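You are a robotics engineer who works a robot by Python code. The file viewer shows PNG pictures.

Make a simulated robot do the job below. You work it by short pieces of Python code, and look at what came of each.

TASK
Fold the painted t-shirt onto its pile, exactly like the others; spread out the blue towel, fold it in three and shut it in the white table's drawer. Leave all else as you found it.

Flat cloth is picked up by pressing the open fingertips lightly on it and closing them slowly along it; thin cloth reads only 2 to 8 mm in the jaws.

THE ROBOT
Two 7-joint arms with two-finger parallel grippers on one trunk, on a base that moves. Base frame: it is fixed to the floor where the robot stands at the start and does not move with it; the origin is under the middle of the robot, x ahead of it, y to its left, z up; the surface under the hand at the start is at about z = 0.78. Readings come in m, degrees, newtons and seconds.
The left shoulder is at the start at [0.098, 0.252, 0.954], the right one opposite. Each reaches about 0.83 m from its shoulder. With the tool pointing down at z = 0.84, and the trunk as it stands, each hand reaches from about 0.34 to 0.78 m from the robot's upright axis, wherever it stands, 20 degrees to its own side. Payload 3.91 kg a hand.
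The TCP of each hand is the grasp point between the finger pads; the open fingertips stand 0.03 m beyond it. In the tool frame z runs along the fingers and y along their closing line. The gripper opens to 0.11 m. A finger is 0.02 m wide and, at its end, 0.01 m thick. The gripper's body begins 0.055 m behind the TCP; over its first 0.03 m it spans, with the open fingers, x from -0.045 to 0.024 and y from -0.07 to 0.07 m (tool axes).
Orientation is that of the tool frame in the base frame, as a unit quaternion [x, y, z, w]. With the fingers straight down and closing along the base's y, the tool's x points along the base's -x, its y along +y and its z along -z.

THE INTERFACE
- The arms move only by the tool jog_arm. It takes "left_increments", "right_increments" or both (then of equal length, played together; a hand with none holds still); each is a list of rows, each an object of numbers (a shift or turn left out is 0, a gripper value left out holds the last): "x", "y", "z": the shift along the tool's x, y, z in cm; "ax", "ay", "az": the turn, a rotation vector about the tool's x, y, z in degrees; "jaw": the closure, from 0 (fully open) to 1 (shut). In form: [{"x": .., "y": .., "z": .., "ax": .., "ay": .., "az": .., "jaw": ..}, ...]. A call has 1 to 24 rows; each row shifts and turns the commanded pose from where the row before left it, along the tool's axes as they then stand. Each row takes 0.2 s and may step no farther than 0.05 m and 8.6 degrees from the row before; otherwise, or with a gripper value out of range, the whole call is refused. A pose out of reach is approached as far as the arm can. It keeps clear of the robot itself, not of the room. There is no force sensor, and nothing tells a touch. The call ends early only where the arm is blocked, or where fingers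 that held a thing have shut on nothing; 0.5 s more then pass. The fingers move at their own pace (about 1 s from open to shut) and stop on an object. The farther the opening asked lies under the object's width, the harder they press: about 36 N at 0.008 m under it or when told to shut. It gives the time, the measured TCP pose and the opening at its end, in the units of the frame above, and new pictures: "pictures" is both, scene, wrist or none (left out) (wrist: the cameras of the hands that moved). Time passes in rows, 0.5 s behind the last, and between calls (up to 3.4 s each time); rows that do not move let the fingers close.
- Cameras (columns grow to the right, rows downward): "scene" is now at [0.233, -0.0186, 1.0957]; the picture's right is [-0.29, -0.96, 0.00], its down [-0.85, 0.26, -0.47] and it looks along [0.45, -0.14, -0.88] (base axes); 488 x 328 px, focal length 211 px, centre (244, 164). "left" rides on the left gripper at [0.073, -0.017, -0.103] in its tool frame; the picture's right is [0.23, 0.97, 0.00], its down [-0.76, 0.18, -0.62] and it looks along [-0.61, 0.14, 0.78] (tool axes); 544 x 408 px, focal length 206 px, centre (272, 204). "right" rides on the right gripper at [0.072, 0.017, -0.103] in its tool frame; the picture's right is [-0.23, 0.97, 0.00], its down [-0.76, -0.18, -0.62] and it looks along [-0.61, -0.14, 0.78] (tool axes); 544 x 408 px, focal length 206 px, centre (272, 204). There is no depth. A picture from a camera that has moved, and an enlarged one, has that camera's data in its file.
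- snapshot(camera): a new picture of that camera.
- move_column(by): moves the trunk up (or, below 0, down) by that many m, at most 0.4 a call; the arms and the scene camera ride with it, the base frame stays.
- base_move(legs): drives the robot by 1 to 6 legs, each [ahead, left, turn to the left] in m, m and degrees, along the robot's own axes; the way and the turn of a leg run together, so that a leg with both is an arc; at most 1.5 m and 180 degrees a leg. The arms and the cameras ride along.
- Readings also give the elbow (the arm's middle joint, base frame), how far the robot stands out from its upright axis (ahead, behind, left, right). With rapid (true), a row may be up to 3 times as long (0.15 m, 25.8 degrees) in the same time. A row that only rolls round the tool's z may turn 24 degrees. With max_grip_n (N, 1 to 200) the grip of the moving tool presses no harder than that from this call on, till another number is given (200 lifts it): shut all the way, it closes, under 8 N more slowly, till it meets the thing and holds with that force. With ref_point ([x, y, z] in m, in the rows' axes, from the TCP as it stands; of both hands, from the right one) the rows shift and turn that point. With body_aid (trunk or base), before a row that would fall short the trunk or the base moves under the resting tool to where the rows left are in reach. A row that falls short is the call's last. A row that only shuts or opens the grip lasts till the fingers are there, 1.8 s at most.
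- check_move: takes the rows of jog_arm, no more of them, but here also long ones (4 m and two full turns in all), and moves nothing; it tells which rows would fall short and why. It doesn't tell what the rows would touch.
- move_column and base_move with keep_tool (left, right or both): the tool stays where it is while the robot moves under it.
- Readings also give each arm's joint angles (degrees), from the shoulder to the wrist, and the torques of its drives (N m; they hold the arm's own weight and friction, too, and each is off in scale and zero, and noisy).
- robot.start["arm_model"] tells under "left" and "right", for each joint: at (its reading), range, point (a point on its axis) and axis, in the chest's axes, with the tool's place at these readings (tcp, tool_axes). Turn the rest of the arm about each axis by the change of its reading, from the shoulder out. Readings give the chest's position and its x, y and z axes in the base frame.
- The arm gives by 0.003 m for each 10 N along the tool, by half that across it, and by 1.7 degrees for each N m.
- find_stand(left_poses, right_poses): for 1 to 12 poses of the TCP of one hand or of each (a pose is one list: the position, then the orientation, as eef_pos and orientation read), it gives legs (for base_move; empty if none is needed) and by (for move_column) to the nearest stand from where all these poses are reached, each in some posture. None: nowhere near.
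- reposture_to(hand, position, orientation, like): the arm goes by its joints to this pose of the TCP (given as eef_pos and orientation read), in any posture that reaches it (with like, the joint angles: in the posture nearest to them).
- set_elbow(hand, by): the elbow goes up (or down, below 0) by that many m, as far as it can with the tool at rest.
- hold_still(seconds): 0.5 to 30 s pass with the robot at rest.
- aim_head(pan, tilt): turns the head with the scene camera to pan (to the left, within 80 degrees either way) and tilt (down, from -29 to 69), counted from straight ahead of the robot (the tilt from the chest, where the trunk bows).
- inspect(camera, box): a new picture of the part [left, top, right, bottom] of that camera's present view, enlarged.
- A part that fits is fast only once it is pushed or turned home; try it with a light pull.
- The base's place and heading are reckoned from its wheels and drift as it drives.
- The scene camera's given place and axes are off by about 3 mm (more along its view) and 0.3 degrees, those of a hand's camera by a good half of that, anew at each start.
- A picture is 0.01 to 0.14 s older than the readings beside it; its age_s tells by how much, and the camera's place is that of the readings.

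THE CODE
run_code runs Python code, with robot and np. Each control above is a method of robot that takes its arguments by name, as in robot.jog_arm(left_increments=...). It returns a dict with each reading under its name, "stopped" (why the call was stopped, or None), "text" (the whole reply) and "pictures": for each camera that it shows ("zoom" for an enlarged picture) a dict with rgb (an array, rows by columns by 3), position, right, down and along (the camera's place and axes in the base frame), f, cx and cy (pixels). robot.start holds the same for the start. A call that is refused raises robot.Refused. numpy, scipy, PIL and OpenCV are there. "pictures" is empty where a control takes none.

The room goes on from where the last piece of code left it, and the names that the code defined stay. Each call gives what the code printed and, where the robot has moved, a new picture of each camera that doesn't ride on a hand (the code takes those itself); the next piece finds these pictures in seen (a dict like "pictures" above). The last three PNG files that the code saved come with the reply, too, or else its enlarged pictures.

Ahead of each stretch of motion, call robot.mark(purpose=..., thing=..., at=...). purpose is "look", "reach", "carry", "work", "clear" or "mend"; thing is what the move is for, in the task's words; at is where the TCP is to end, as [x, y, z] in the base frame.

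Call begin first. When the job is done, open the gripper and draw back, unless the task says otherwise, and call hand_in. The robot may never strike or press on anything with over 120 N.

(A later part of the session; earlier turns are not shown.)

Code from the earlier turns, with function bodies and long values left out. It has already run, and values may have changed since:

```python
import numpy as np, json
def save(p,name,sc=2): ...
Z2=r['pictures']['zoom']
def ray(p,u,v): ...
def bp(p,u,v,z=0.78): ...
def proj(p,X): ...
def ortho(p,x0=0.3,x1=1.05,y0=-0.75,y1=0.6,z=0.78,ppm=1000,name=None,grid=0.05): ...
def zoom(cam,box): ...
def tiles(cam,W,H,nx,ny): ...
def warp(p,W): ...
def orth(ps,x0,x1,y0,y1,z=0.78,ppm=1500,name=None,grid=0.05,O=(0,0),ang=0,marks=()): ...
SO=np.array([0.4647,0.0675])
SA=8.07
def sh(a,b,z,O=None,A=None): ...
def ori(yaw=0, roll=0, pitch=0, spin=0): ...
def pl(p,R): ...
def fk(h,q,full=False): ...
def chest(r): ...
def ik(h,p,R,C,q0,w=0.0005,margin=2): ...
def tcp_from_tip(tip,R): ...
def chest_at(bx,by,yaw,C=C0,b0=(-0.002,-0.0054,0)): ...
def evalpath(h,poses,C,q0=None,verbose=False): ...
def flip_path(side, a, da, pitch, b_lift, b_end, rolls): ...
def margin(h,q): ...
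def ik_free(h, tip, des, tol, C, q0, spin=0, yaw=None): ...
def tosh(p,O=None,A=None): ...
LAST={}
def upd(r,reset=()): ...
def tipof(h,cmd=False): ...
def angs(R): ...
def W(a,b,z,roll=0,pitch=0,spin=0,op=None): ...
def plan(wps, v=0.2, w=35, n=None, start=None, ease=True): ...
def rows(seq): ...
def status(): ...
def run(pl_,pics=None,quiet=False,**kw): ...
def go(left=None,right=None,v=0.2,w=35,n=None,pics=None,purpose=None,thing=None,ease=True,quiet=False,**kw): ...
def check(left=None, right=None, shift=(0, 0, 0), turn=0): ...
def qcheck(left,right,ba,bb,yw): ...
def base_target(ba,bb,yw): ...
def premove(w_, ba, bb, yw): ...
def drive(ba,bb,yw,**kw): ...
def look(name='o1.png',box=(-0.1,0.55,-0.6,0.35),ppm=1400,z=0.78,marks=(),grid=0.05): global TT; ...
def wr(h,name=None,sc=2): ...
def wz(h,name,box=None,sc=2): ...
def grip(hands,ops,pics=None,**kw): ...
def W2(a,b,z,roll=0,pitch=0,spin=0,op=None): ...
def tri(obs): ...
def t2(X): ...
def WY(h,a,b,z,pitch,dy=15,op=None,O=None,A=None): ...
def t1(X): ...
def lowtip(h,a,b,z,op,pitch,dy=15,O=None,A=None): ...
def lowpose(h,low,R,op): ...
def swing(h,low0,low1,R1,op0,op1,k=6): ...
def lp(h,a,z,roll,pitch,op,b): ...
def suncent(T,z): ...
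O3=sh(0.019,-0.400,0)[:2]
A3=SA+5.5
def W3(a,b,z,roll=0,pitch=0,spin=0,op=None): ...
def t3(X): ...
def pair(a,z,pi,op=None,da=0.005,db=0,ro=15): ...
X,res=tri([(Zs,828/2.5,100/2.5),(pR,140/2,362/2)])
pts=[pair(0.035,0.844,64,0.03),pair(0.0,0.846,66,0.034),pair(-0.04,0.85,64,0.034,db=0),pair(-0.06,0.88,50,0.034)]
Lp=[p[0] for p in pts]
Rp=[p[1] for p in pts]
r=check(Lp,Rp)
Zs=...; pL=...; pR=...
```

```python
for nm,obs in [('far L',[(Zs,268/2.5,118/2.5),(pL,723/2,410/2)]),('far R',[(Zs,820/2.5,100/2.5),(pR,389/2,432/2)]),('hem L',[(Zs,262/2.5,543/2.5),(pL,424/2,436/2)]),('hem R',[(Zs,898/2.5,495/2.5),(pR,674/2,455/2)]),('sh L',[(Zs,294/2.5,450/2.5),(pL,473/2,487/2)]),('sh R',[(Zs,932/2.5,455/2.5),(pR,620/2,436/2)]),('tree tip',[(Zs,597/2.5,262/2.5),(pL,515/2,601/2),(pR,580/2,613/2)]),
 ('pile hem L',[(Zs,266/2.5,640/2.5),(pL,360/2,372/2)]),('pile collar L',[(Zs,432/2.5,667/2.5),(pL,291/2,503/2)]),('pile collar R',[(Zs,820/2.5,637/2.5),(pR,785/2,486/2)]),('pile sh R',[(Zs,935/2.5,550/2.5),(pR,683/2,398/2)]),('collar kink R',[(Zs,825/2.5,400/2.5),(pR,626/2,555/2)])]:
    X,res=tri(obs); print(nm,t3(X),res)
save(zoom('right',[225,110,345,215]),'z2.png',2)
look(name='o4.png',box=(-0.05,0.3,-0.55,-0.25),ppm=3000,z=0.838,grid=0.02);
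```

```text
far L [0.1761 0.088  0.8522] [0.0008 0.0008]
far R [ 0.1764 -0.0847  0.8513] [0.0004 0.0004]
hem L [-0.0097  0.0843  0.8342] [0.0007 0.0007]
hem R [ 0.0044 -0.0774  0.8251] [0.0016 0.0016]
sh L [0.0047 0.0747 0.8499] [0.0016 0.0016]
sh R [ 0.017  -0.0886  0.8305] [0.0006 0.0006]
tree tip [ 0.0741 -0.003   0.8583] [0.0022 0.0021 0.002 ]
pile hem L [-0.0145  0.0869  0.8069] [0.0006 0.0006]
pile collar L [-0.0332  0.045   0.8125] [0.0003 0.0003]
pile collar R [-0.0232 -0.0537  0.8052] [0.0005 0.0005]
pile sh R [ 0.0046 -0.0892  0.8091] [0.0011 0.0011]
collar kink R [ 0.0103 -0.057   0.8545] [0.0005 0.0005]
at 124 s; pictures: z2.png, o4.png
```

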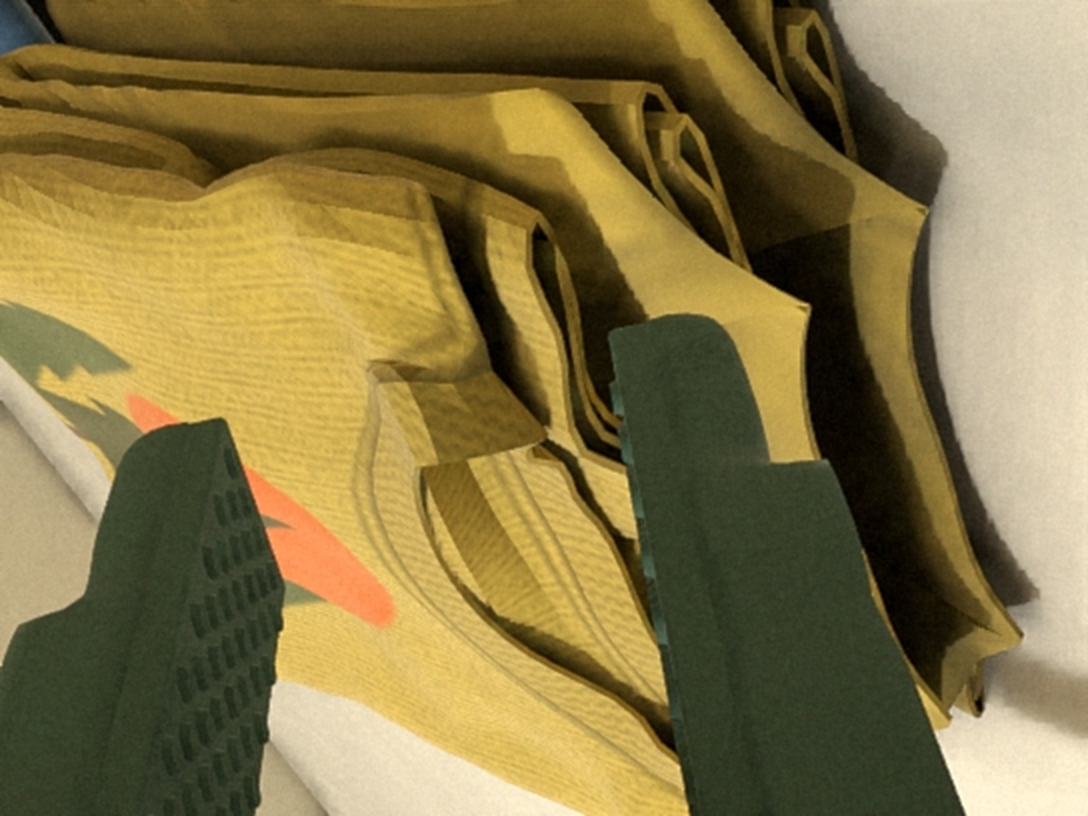

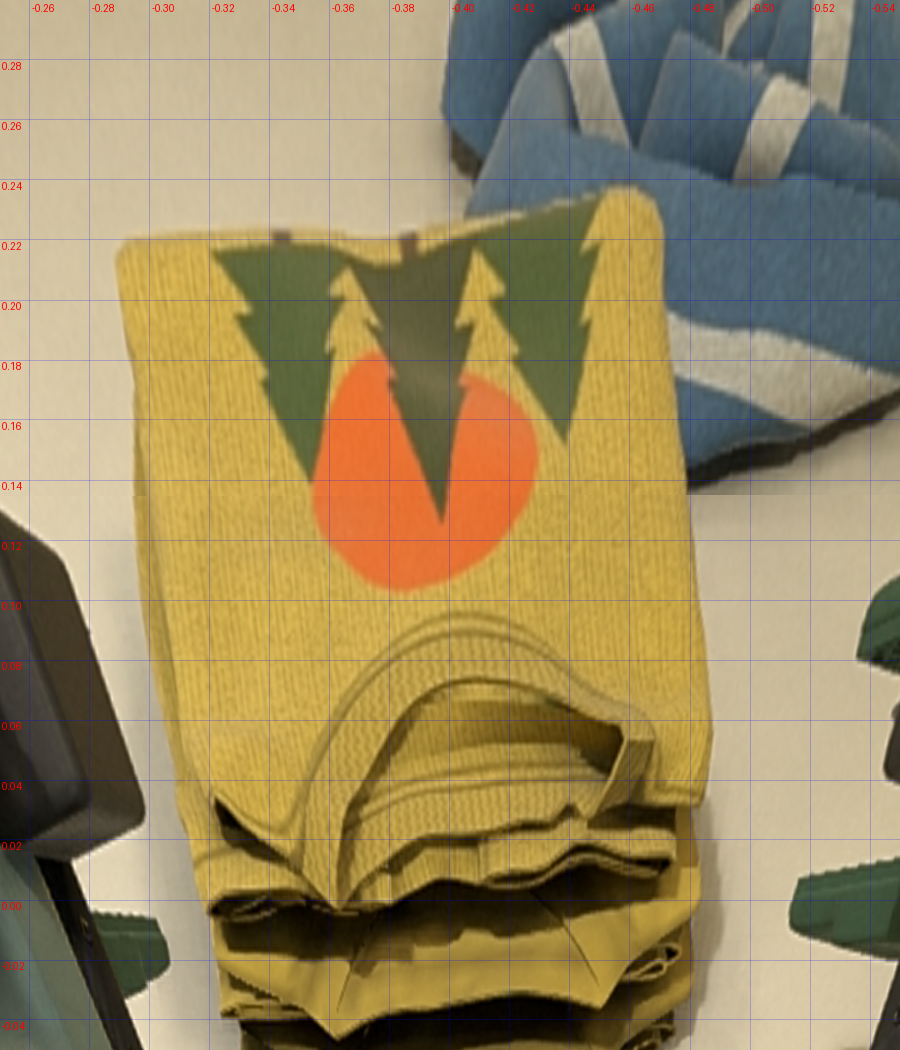

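```python
ST3=(-0.395,-0.46,0)
l1=premove(W3(0.118,0.048,0.895,-20,5,-90,0.08),*ST3); r1=premove(W3(0.118,-0.048,0.895,20,5,90,0.08),*ST3)
print(t1(l1[0]),t1(r1[0]))
print(qcheck([W3(0.118,0.048,0.895,-20,5,-90),W3(0.118,0.048,0.83,-20,0,-90)],[W3(0.118,-0.048,0.895,20,5,90),W3(0.118,-0.048,0.83,20,0,90)],*ST3))
r=check([l1],[r1])
if 'every row' in r['text']:
    go([l1],[r1],v=0.15,w=35,purpose='reach',thing='folded painted t-shirt, to pat it flat',quiet=True)
    robot.mark(purpose='reach',thing='folded painted t-shirt, to pat it flat',at=[round(float(x),3) for x in sh(0.118,0.048,0.92,O3,A3)])
    r=drive(*ST3)
    look(box=(-0.05,0.55,-0.75,-0.2),ppm=1800,z=0.82); TW2=TT
    pL=wr('left','wl.png'); pR=wr('right','wr.png')
```

```text
[-0.0727 -0.2871  0.895 ] [-0.0636 -0.3827  0.895 ]
every row is in reach
every row is in reach
leg [ 0.205 -0.054  0.07 ] None [0.1376, -0.441, 8.4] [-0.395 -0.458] [0.59, 0.32, 0.52, 0.4]
left tip ab [ 0.1331 -0.3387] z 0.8954 ang [-19.7   7.  -84.7] op 0.0797 err mm [0. 0. 0.] q [134, 41, -71, 106, 102, -89, -15] tq [18.18, -2.06, 6.89, 0.8]
right tip ab [ 0.1416 -0.434 ] z 0.8953 ang [20.3  3.1 95.3] op 0.0802 err mm [0. 0. 0.] q [133, 17, -71, 91, 97, -90, -18] tq [17.5, 0.33, 5.26, -1.13]
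at 128 s; pictures: scene, o1.png, wl.png, wr.png
```

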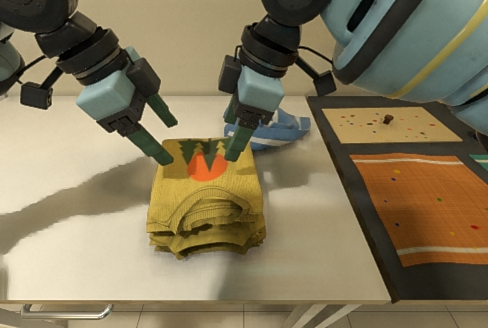

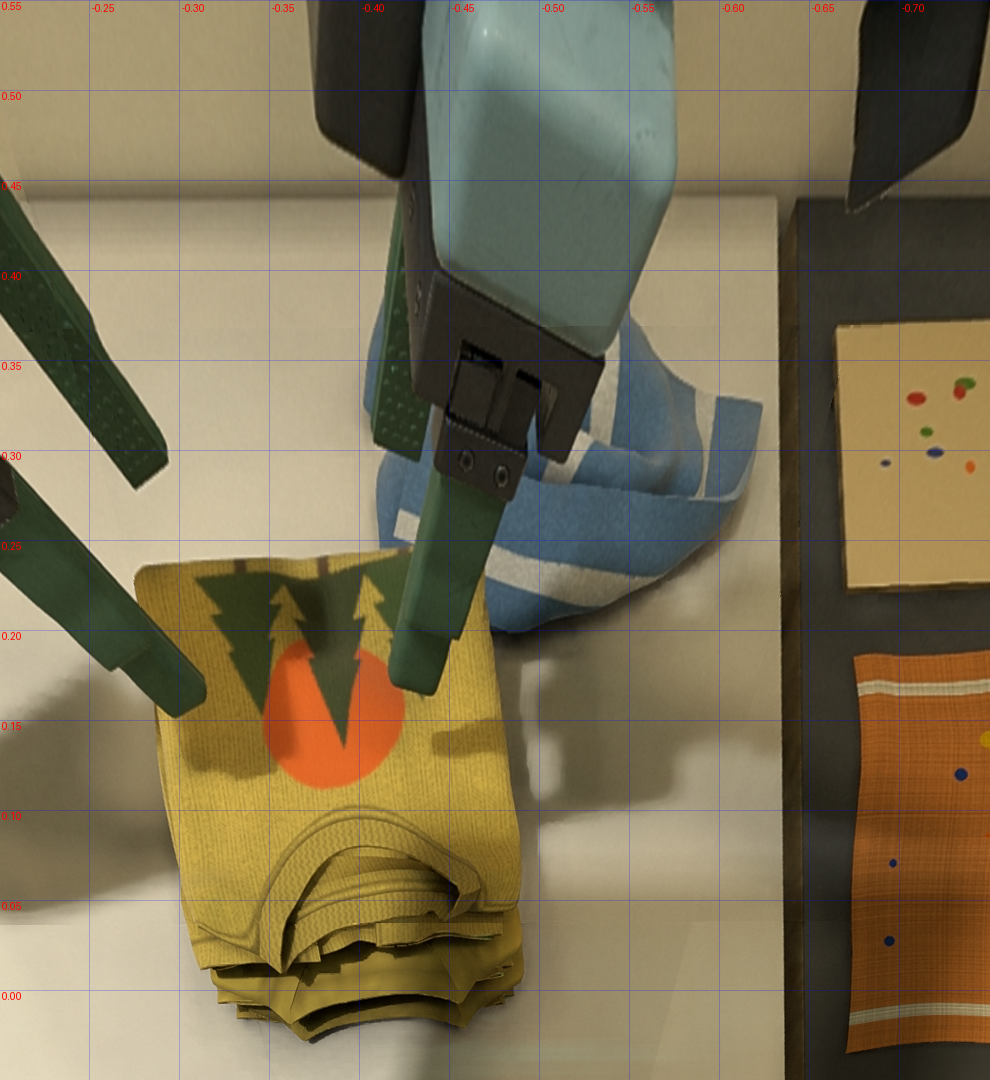

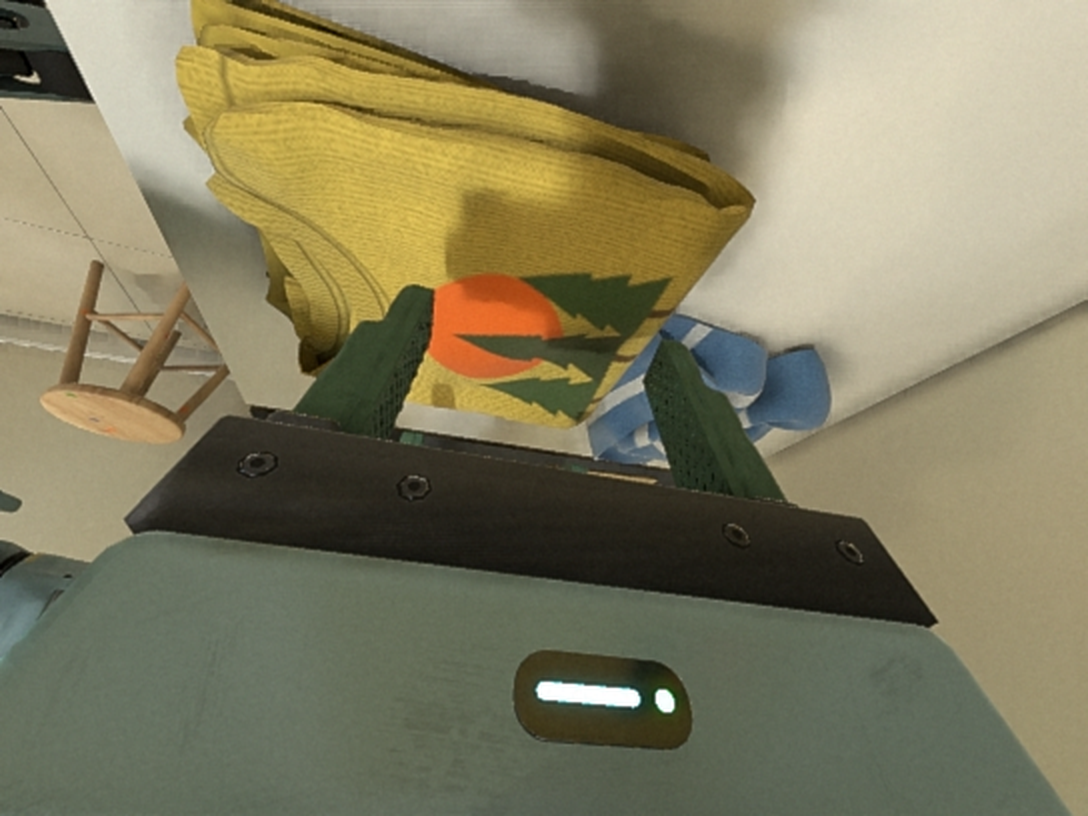

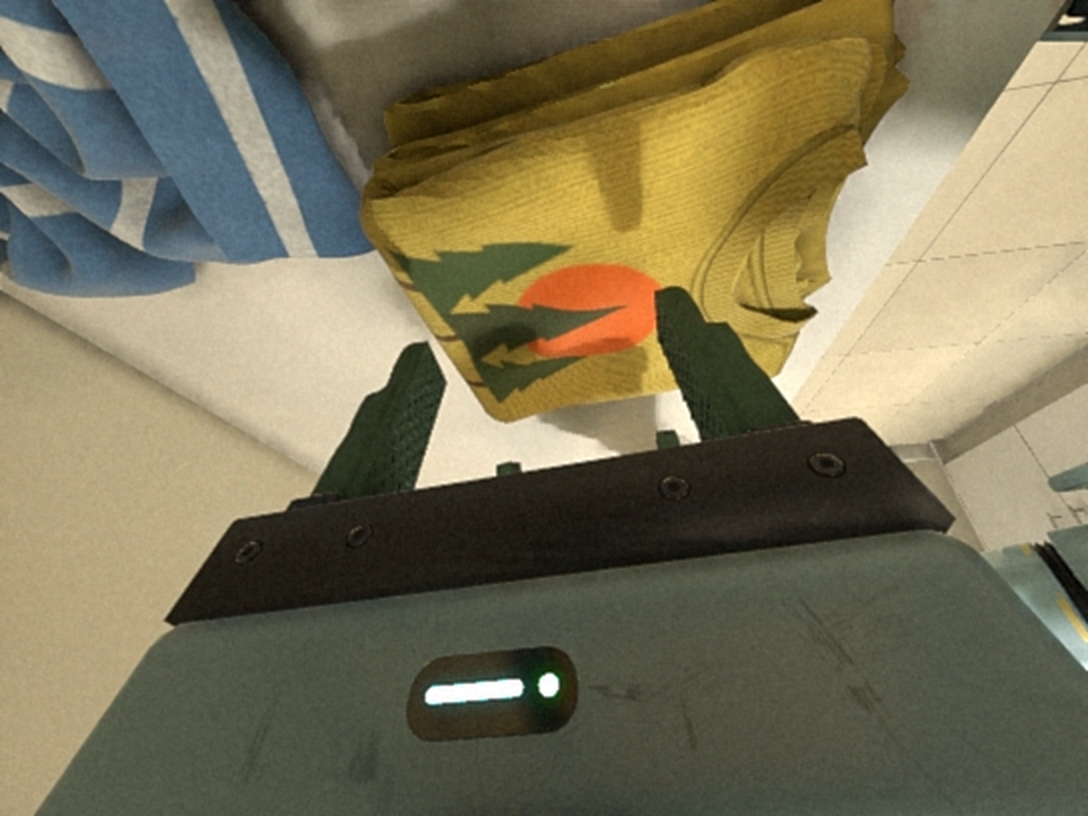

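```python
go([W3(0.116,0.046,0.86,-20,0,-90),W3(0.116,0.046,0.833,-20,0,-90)],[W3(0.116,-0.044,0.86,20,0,90),W3(0.116,-0.044,0.833,20,0,90)],v=0.07,purpose='work',thing='pat the folded painted t-shirt flat')
wr('left','wl.png')
Lp=[W3(0.116,0.05,0.875,-20,0,-90),W3(0.15,0.085,0.93,-18,12,-75,0.05)]
Rp=[W3(0.116,-0.048,0.875,20,0,90),W3(0.14,-0.17,0.93,12,12,55,0.05)]
r=check(Lp,Rp)
go(Lp,Rp,v=0.15,purpose='reach',thing='blue towel')
pL=wr('left'); pR=wr('right','wr.png'); Zs=zoom('scene',[135,95,325,265]); save(Zs,'z1.png',3)
```

```text
t 129.4 rows 6
left tip ab [ 0.1298 -0.3433] z 0.8340 ang [-19.8   1.8 -85. ] op 0.0797 err mm [-0.3 -0.2  1. ] q [127, 41, -73, 107, 100, -87, -18] tq [17.21, -0.38, 6.44, 1.95]
right tip ab [ 0.1388 -0.4331] z 0.8342 ang [19.8 -1.7 95.2] op 0.0802 err mm [ 0.2 -0.4  1.2] q [127, 17, -73, 91, 96, -88, -21] tq [16.47, -0.25, 4.85, -0.16]
every row is in reach
t 133.4 rows 8
left tip ab [ 0.1606 -0.3008] z 0.9296 ang [-16.8  13.4 -69.6] op 0.049 err mm [ 0.4  0.3 -0.4] q [138, 43, -70, 103, 99, -92, -4] tq [17.68, -1.41, 7.02, 0.04]
right tip ab [ 0.175  -0.5559] z 0.9300 ang [13.  10.8 60.6] op 0.0495 err mm [ 0.4 -0.  -0. ] q [139, 31, -71, 95, 96, -97, 8] tq [17.45, -0.47, 5.16, -1.64]
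at 133 s; pictures: scene, wl.png, wr.png, z1.png
```

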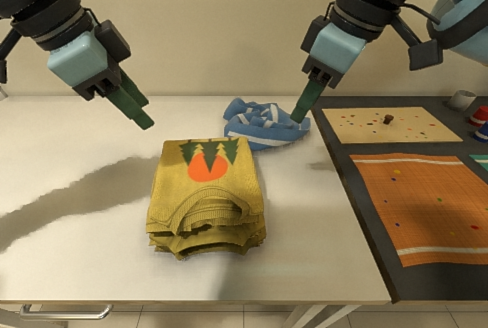

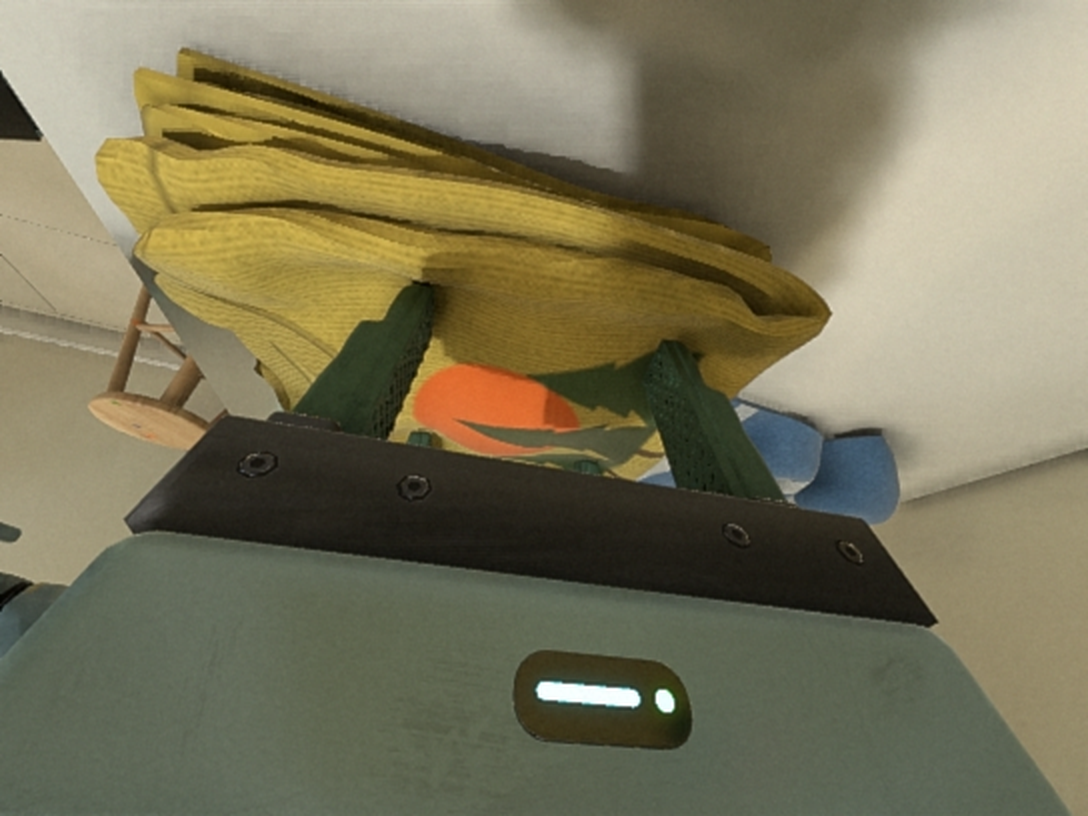

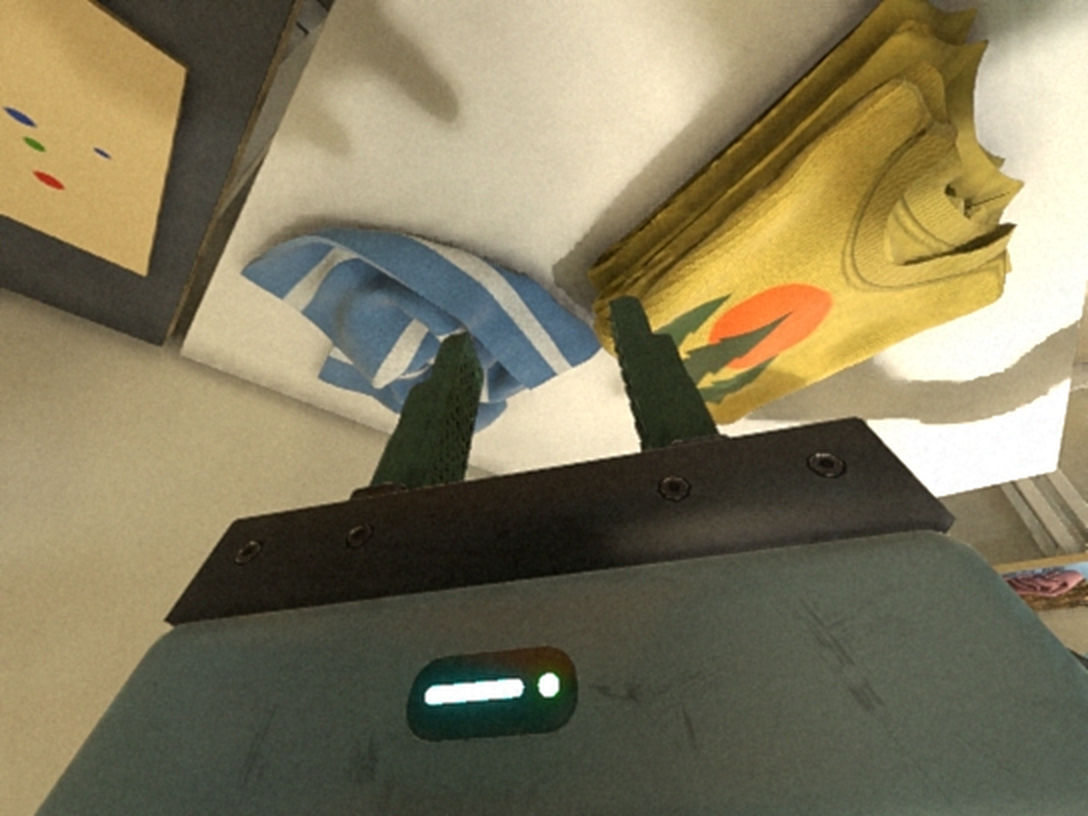

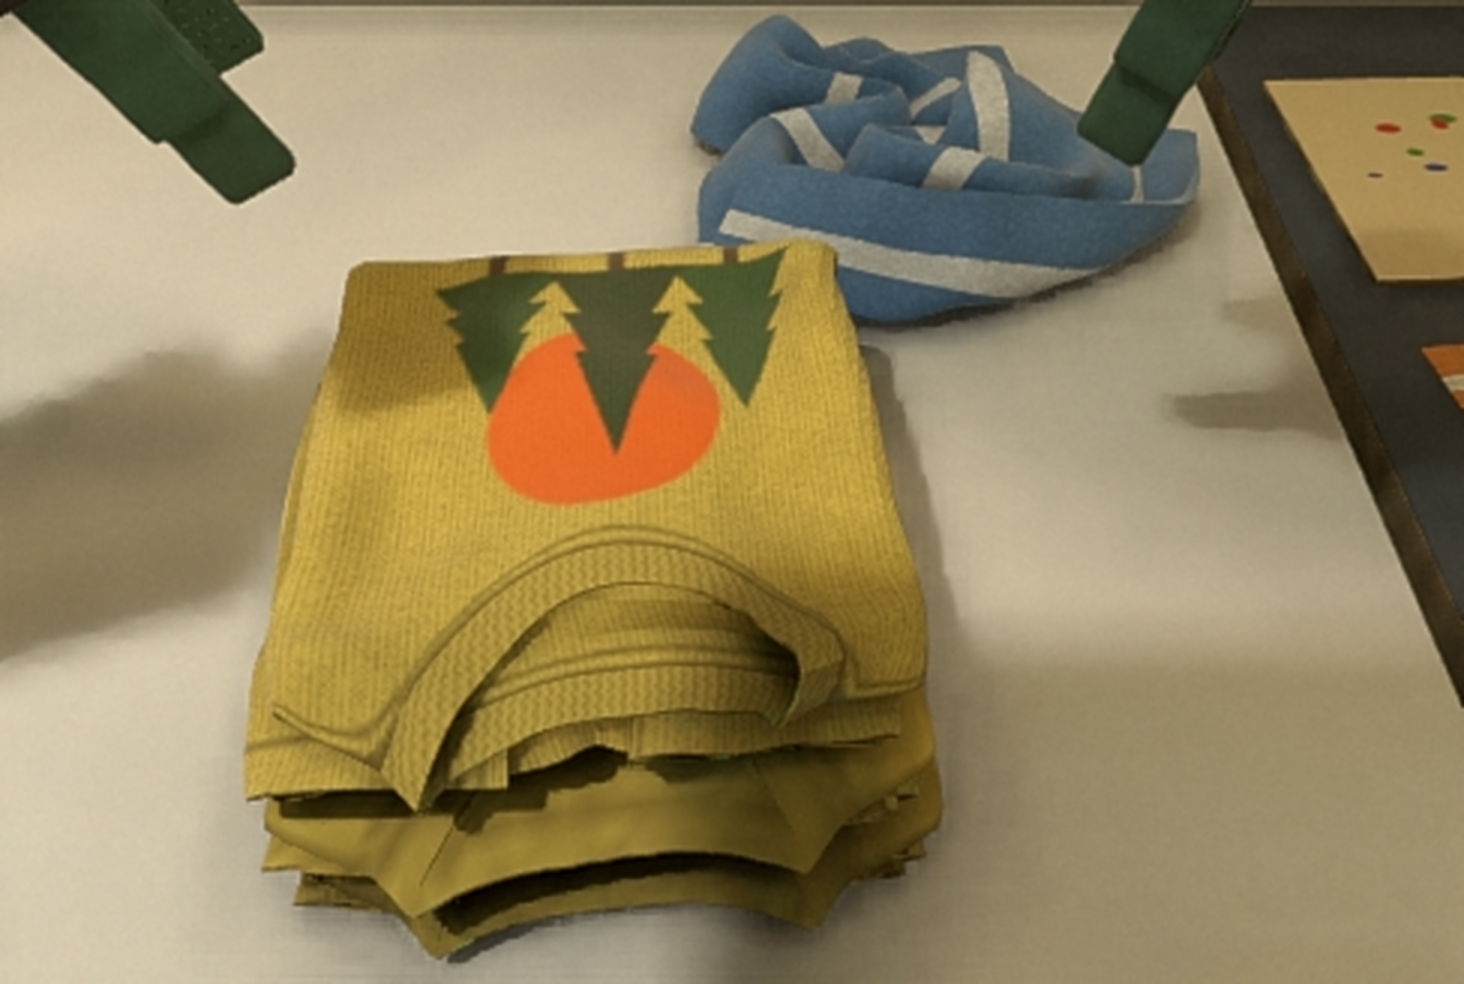

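```python
Zs=zoom('scene',[218,88,318,158]); save(Zs,'z1.png',2.8)
Zr=zoom('right',[110,95,310,235]); save(Zr,'z2.png',2.5)
save(pL,'wl.png',2)
```

```text
at 133 s; pictures: z1.png, z2.png, wl.png
```

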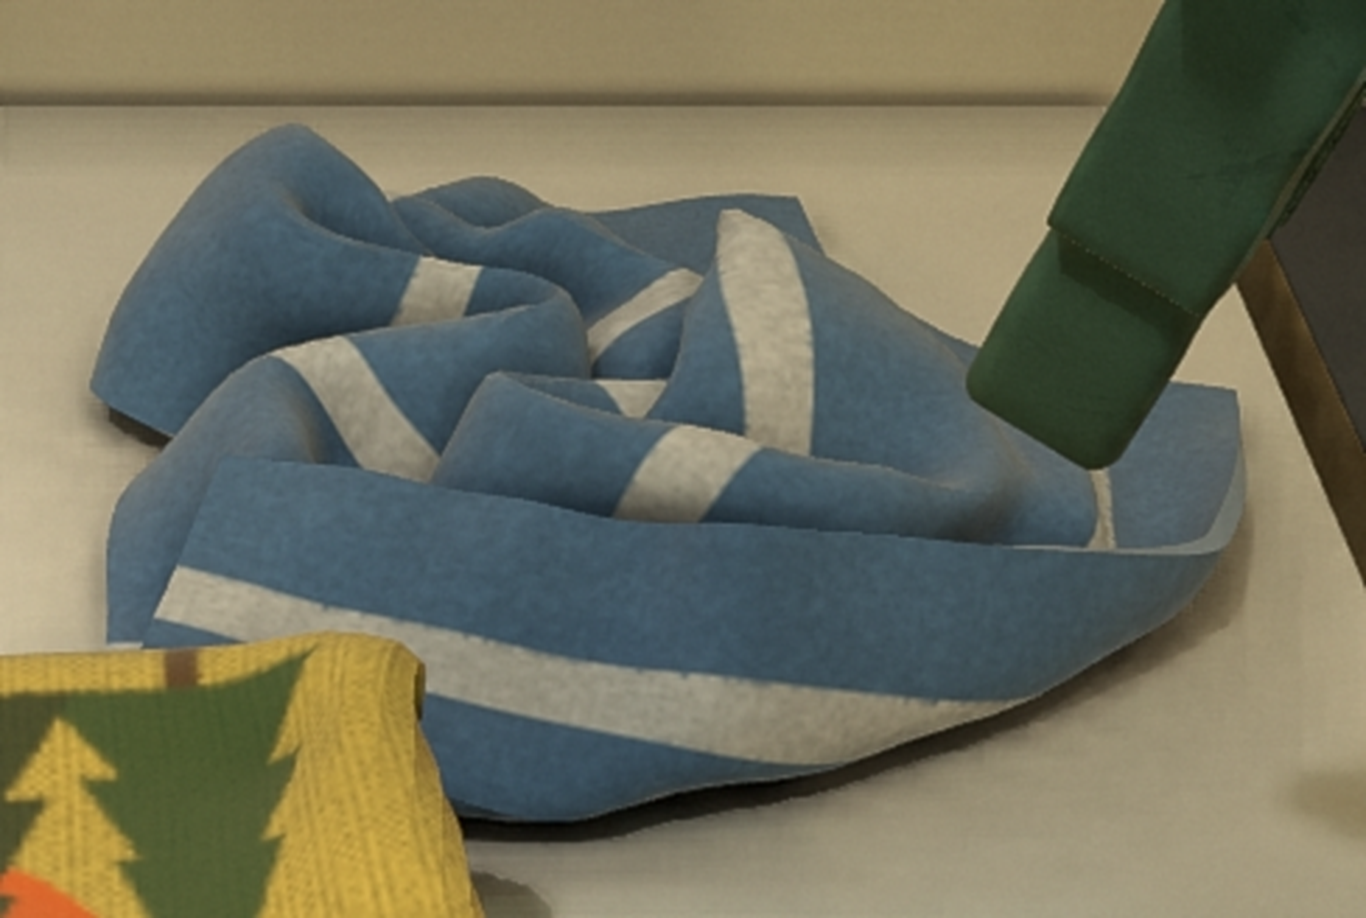

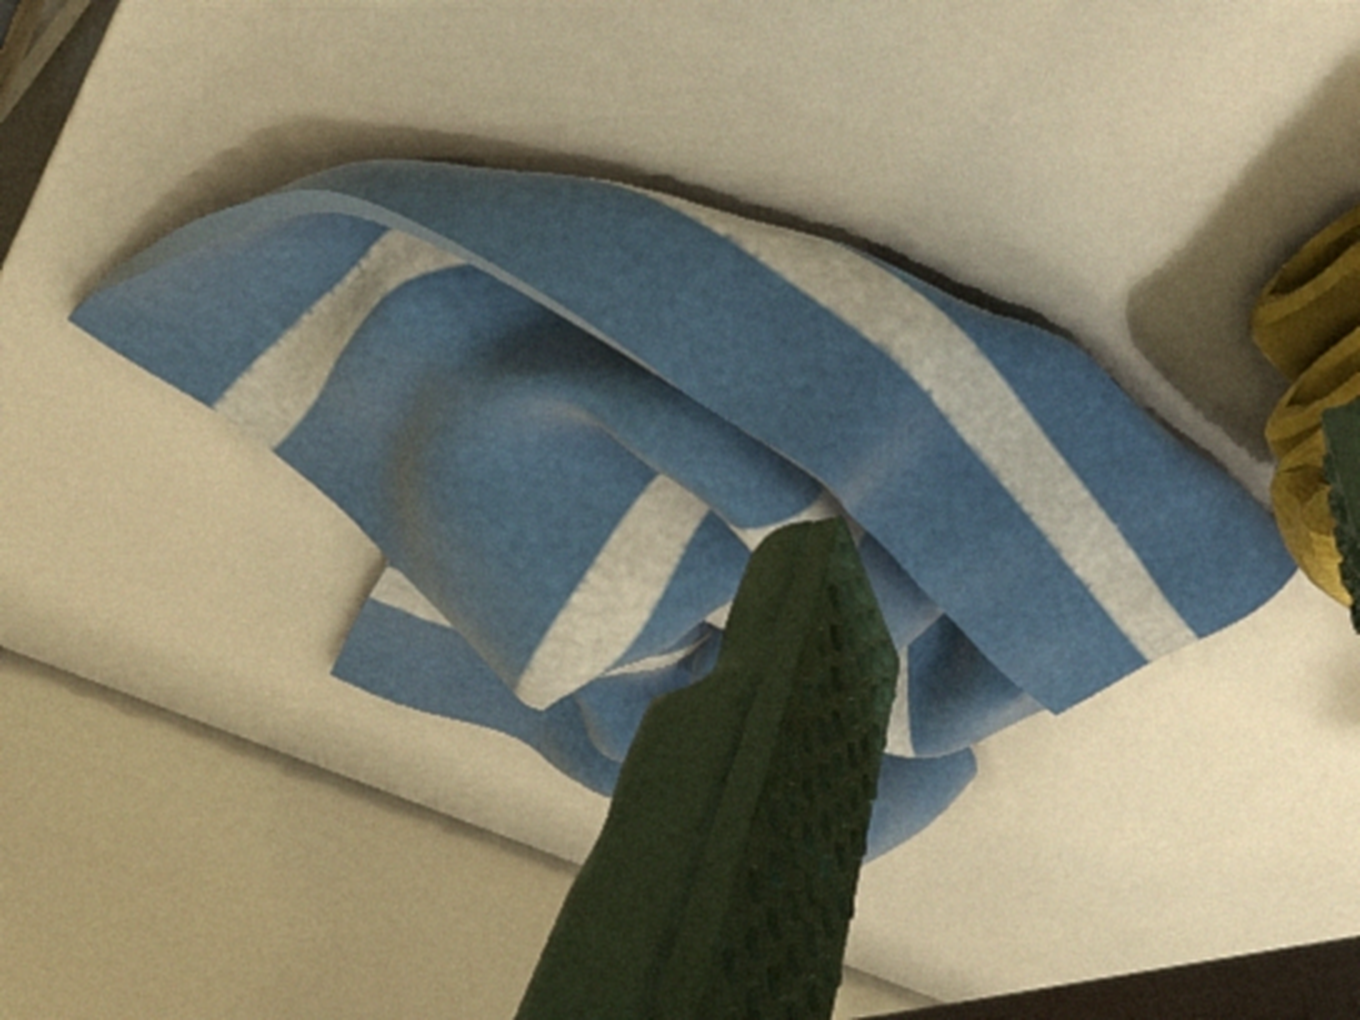

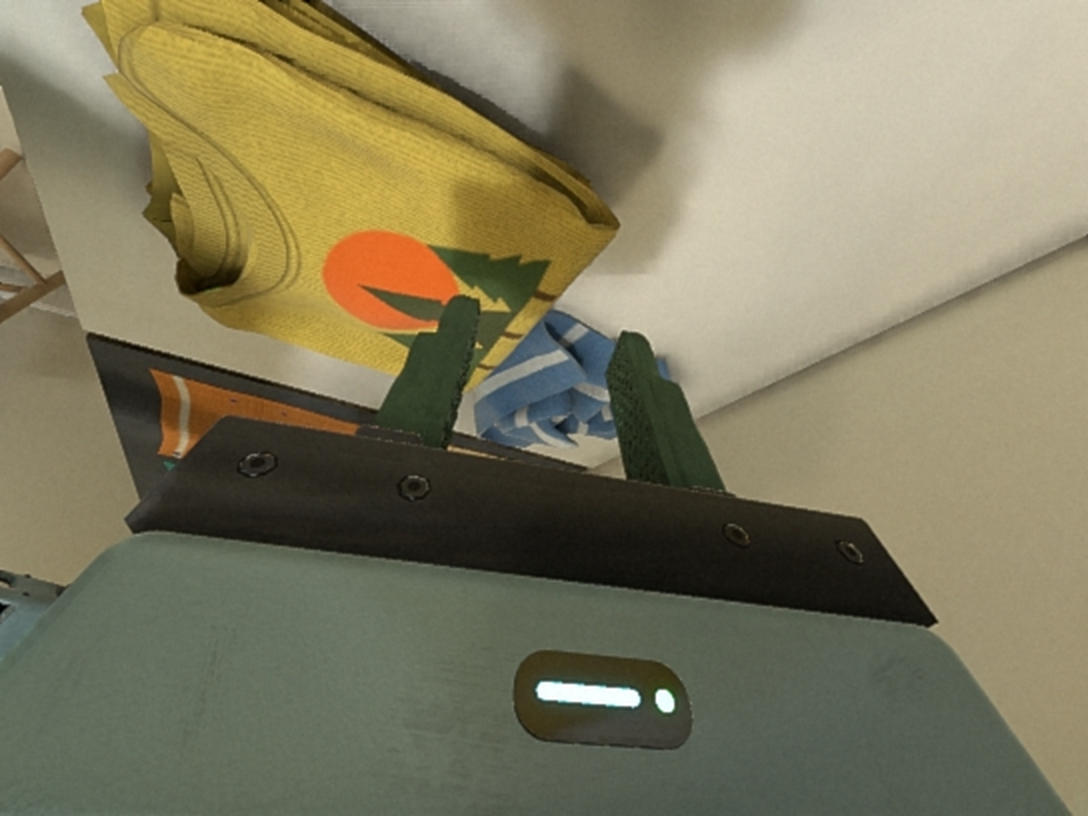

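```python
Zl=zoom('left',[230,145,340,230]); save(Zl,'z3.png',2.2)
for nm,a,b in [('A',(225,457),(1056,714)),('B',(1237,390),(70,318)),('C',(800,197),(332,673)),('A stripe top',(180,567),(1147,662)),('A stripe bot',(155,617),(1198,637)),('peak',(732,210),(540,708)),('edge bend',(1205,550),(320,195)),('stripe in',(1100,548),(400,235))]:
    X,res=tri([(Zs,a[0]/2.8,a[1]/2.8),(Zr,b[0]/2.5,b[1]/2.5)]); print(nm,t1(X),res)
for uv in [(70,318),(215,408),(275,450),(385,565),(332,673)]: print(uv,t1(bp(Zr,uv[0]/2.5,uv[1]/2.5,0.783)))
orth([pR,Zr],0.18,0.5,-0.68,-0.36,z=0.784,ppm=3000,name='o1.png',O=SO,ang=SA,grid=0.02);
```

```text
A [ 0.3094 -0.4287  0.814 ] [0.0006 0.0006]
B [ 0.3917 -0.6475  0.7781] [0.0005 0.0005]
C [ 0.4704 -0.5588  0.7814] [0.0004 0.0004]
A stripe top [ 0.2836 -0.4212  0.807 ] [0.0007 0.0007]
A stripe bot [ 0.2694 -0.4175  0.8056] [0.0012 0.0012]
peak [ 0.3855 -0.5311  0.825 ] [0.0003 0.0003]
edge bend [ 0.3145 -0.6223  0.7899] [0.0003 0.0003]
stripe in [ 0.3209 -0.6054  0.783 ] [0.003 0.003]
(70, 318) [ 0.3868 -0.6471  0.783 ]
(215, 408) [ 0.391  -0.6169  0.783 ]
(275, 450) [ 0.3943 -0.6026  0.783 ]
(385, 565) [ 0.4147 -0.5678  0.783 ]
(332, 673) [ 0.4687 -0.5591  0.783 ]
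at 133 s; pictures: z3.png, o1.png
```

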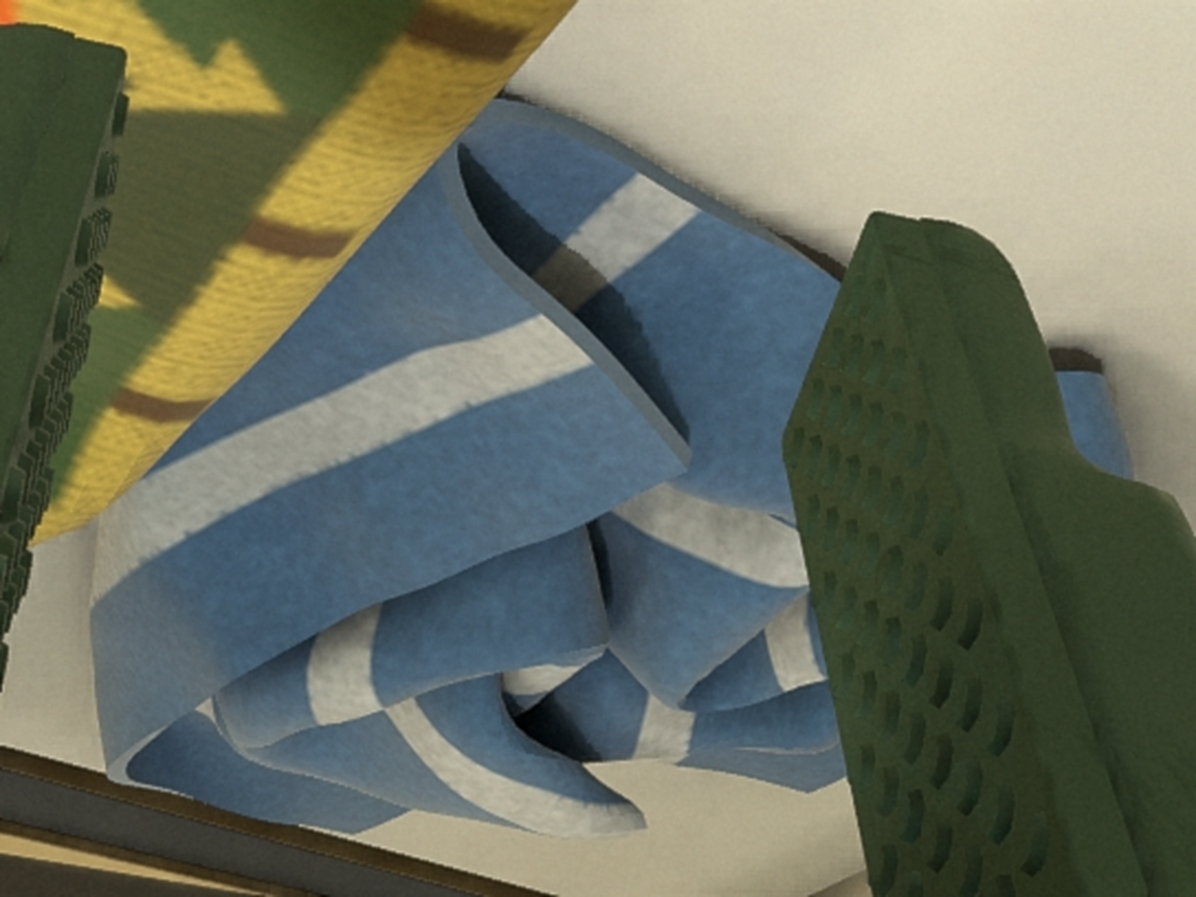

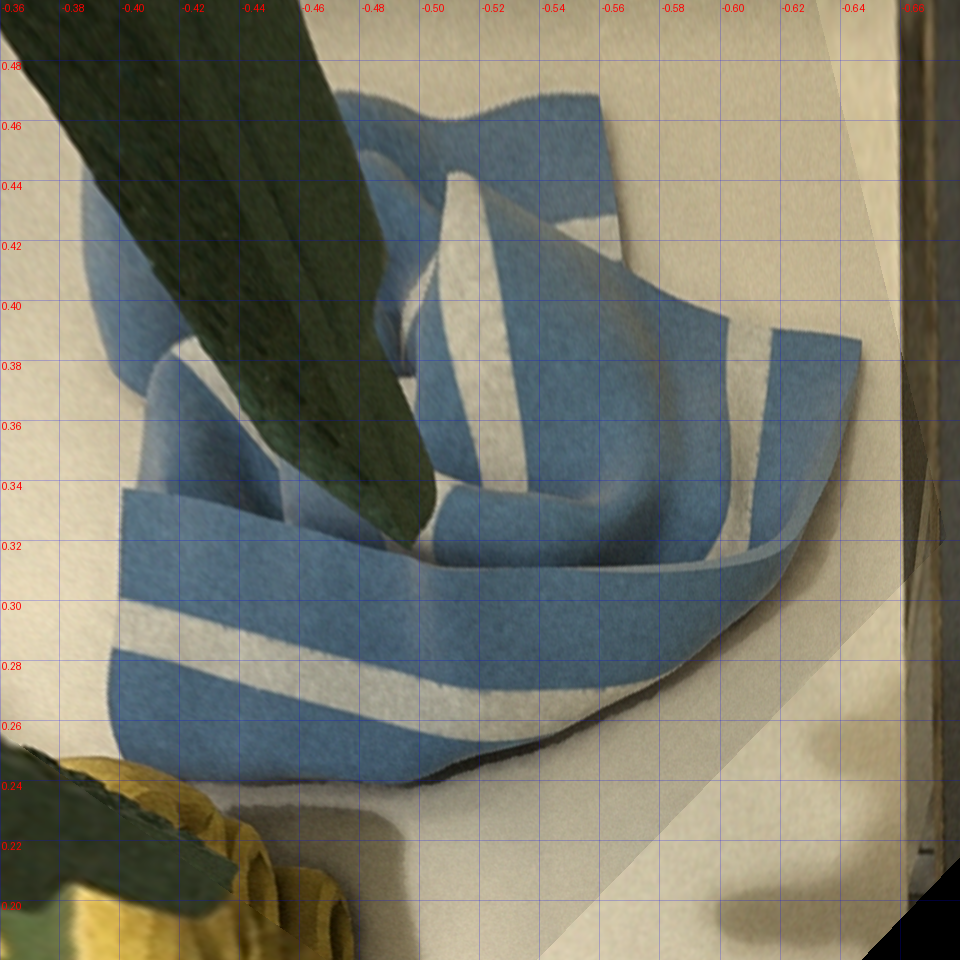

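```python
print('lower stripe at left edge',t1(bp(Zl,638/2.2,175/2.2,0.784)),t1(bp(Zl,700/2.2,212/2.2,0.784)))
for z in (0.785,0.79,0.795,0.80): print(z,t1(bp(Zl,565/2.2,248/2.2,z)),t1(bp(Zl,615/2.2,288/2.2,z)))
X,res=tri([(Zl,690/2.2,465/2.2),(Zr,1056/2.5,714/2.5),(Zs,225/2.8,457/2.8)]); print('A',t1(X),res)
X,res=tri([(Zl,690/2.2,465/2.2),(Zs,225/2.8,457/2.8)]); print('A',t1(X),res)
X,res=tri([(Zl,588/2.2,360/2.2),(Zs,180/2.8,567/2.8)]); print('stripe',t1(X),res)
X,res=tri([(Zl,615/2.2,515/2.2),(Zs,275/2.8,352/2.8)]); print('hump?',t1(X),res)
save(Z2,'z1.png',2)
for sp in (160,175):
  for pi in (18,28):
    print(sp,pi); check([W(0.285,-0.40,0.84,-42,5,0),W(0.288,-0.432,0.807,-42,5,0)],[W(0.30,-0.62,0.88,0,pi,sp-50),W(0.368,-0.632,0.83,0,pi,sp),W(0.368,-0.632,0.785,0,pi,sp)])
```

```text
lower stripe at left edge [ 0.2792 -0.4092  0.784 ] [ 0.2938 -0.4103  0.784 ]
0.785 [ 0.2799 -0.4296  0.785 ] [ 0.2939 -0.4332  0.785 ]
0.79 [ 0.276  -0.4251  0.79  ] [ 0.2897 -0.4286  0.79  ]
0.795 [ 0.2721 -0.4205  0.795 ] [ 0.2855 -0.4239  0.795 ]
0.8 [ 0.2682 -0.4159  0.8   ] [ 0.2813 -0.4193  0.8   ]
A [ 0.3062 -0.4307  0.8175] [0.0016 0.0014 0.002 ]
A [ 0.3038 -0.4292  0.8198] [0.0012 0.0012]
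stripe [ 0.2764 -0.4219  0.8142] [0.0009 0.0009]
hump? [ 0.296  -0.4373  0.8379] [0.0072 0.0072]
160 18
Traceback (most recent call last):
  File "code77", line 11, in <module>
    print(sp,pi); check([W(0.285,-0.40,0.84,-42,5,0),W(0.288,-0.432,0.807,-42,5,0)],[W(0.30,-0.62,0.88,0,pi,sp-50),W(0.368,-0.632,0.83,0,pi,sp),W(0.368,-0.632,0.785,0,pi,sp)])
                  ~~~~~^^^^^^^^^^^^^^^^^^^^^^^^^^^^^^^^^^^^^^^^^^^^^^^^^^^^^^^^^^^^^^^^^^^^^^^^^^^^^^^^^^^^^^^^^^^^^^^^^^^^^^^^^^^^^^^^^^^^^^^^^^^^^^^^^^^^^^^^^^^^^^^^^^^^^^^^
  File "code12", line 71, in check
    r=robot.check_move(**a); print(r['text']); return r
Refused: give rows for one hand, or as many for the one as for the other
at 133 s; pictures: z1.png
```

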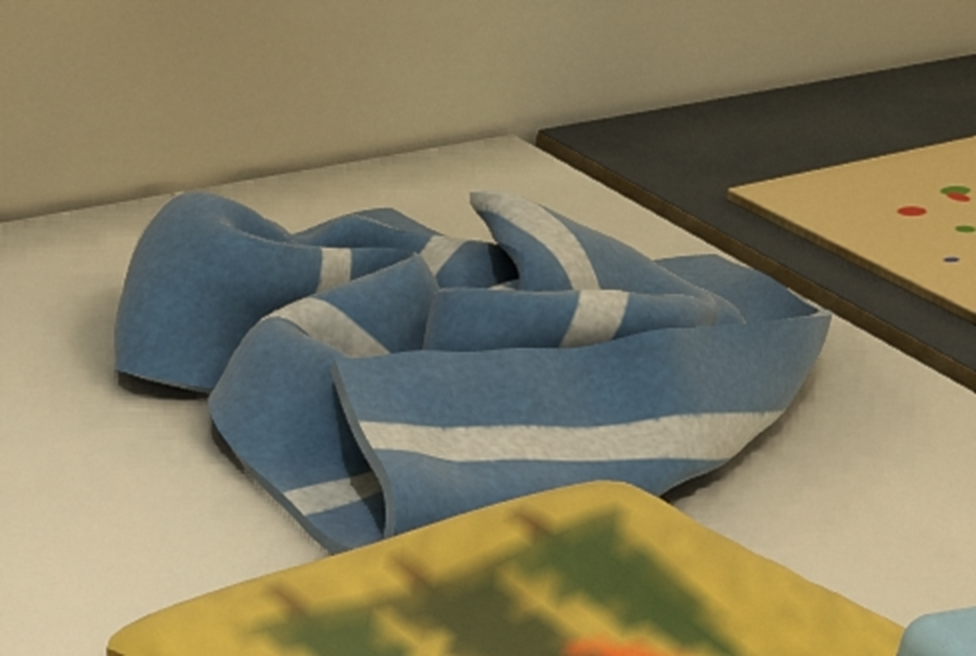

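```python
def lowW(a,b,z,roll,pitch,spin,op):
    R=ori(SA,roll,pitch,spin); y=R.apply([0,1,0]); y=y*np.sign(y[2]); return (sh(a,b,z)+y*op/2,R,op)
Lp=[W(0.24,-0.33,0.90,-38,8,-30,0.04),lowW(0.286,-0.375,0.825,-55,3,0,0.036),lowW(0.287,-0.405,0.803,-55,3,0,0.036)]
for sp,pi in [(172,20),(172,28),(165,28)]:
    Rp=[W(0.28,-0.61,0.90,5,16,115,0.04),W(0.36,-0.632,0.85,0,pi,sp,0.04),W(0.366,-0.633,0.825,0,pi,sp,0.04)]
    print(sp,pi); check(Lp+[lowW(0.287,-0.445,0.797,-55,3,0,0.036)],Rp+[W(0.366,-0.633,0.784,0,pi,sp)])
C=chest(LAST)
evalpath('right',[(tcp_from_tip(t,R),R) for t,R,o in Rp],C,np.array(LAST['right_joint angles']),True);
evalpath('left',[(tcp_from_tip(t,R),R) for t,R,o in Lp],C,np.array(LAST['left_joint angles']),True);
```

```text
172 20
every row is in reach
172 28
every row is in reach
165 28
every row is in reach
right [ 0.82  -0.501  0.929] [139.  27. -79.  76.  86. -93. -65.] 0.0 0.0 [ 0.59 -0.76  1.02]
right [ 0.896 -0.51   0.876] [ 137.   25.  -88.   69.   75.  -78. -120.] 0.0 0.0 [ 0.6  -0.75  1.  ]
right [ 0.902 -0.51   0.851] [ 134.   25.  -89.   68.   74.  -75. -120.] 0.0 0.0 [ 0.6  -0.74  0.99]
left [ 0.742 -0.208  0.923] [128.  39. -68.  83. 108. -78.  18.] 0.0 0.0 [0.45 0.05 0.96]
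left [ 0.797 -0.25   0.857] [117.  29. -66.  66. 118. -70.  31.] 0.0 0.0 [0.48 0.   0.91]
left [ 0.802 -0.279  0.835] [116.  26. -67.  66. 117. -66.  31.] 0.0 0.0 [ 0.49 -0.01  0.9 ]
at 133 s; pictures: scene
```

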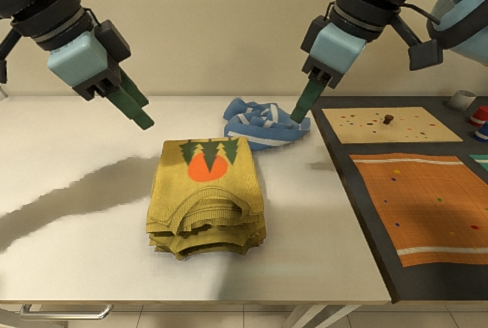

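```python
Rp=[W(0.28,-0.61,0.90,5,12,115,0.04),W(0.362,-0.63,0.85,0,13,168,0.04),W(0.37,-0.631,0.82,0,13,174,0.04)]
r=check(Lp,Rp)
if 'every row' in r['text']:
    go(Lp,Rp,v=0.15,w=40,purpose='reach',thing='blue towel (both corners of its near end)')
    pL=wz('left','wl.png',[140,50,420,260]); pR=wz('right','wr.png',[130,50,410,260]); Zs=zoom('scene',[190,78,330,168]); save(Zs,'z1.png',2.5)
```

```text
every row is in reach
t 137.4 rows 17
left tip ab [ 0.2868 -0.4157] z 0.8173 ang [-55.2   3.1  -0.1] op 0.0371 err mm [-0.1 -0.4 -0.5] q [116, 27, -68, 66, 118, -66, 31] tq [23.34, -0.63, 7.25, 4.25]
right tip ab [ 0.3708 -0.6305] z 0.8206 ang [  0.   13.1 174.2] op 0.0396 err mm [0.7 0.6 0.6] q [134, 11, -84, 39, 82, -87, -147] tq [21.59, 0.39, 3.22, -0.22]
at 137 s; pictures: scene, wl.png, wr.png, z1.png
```

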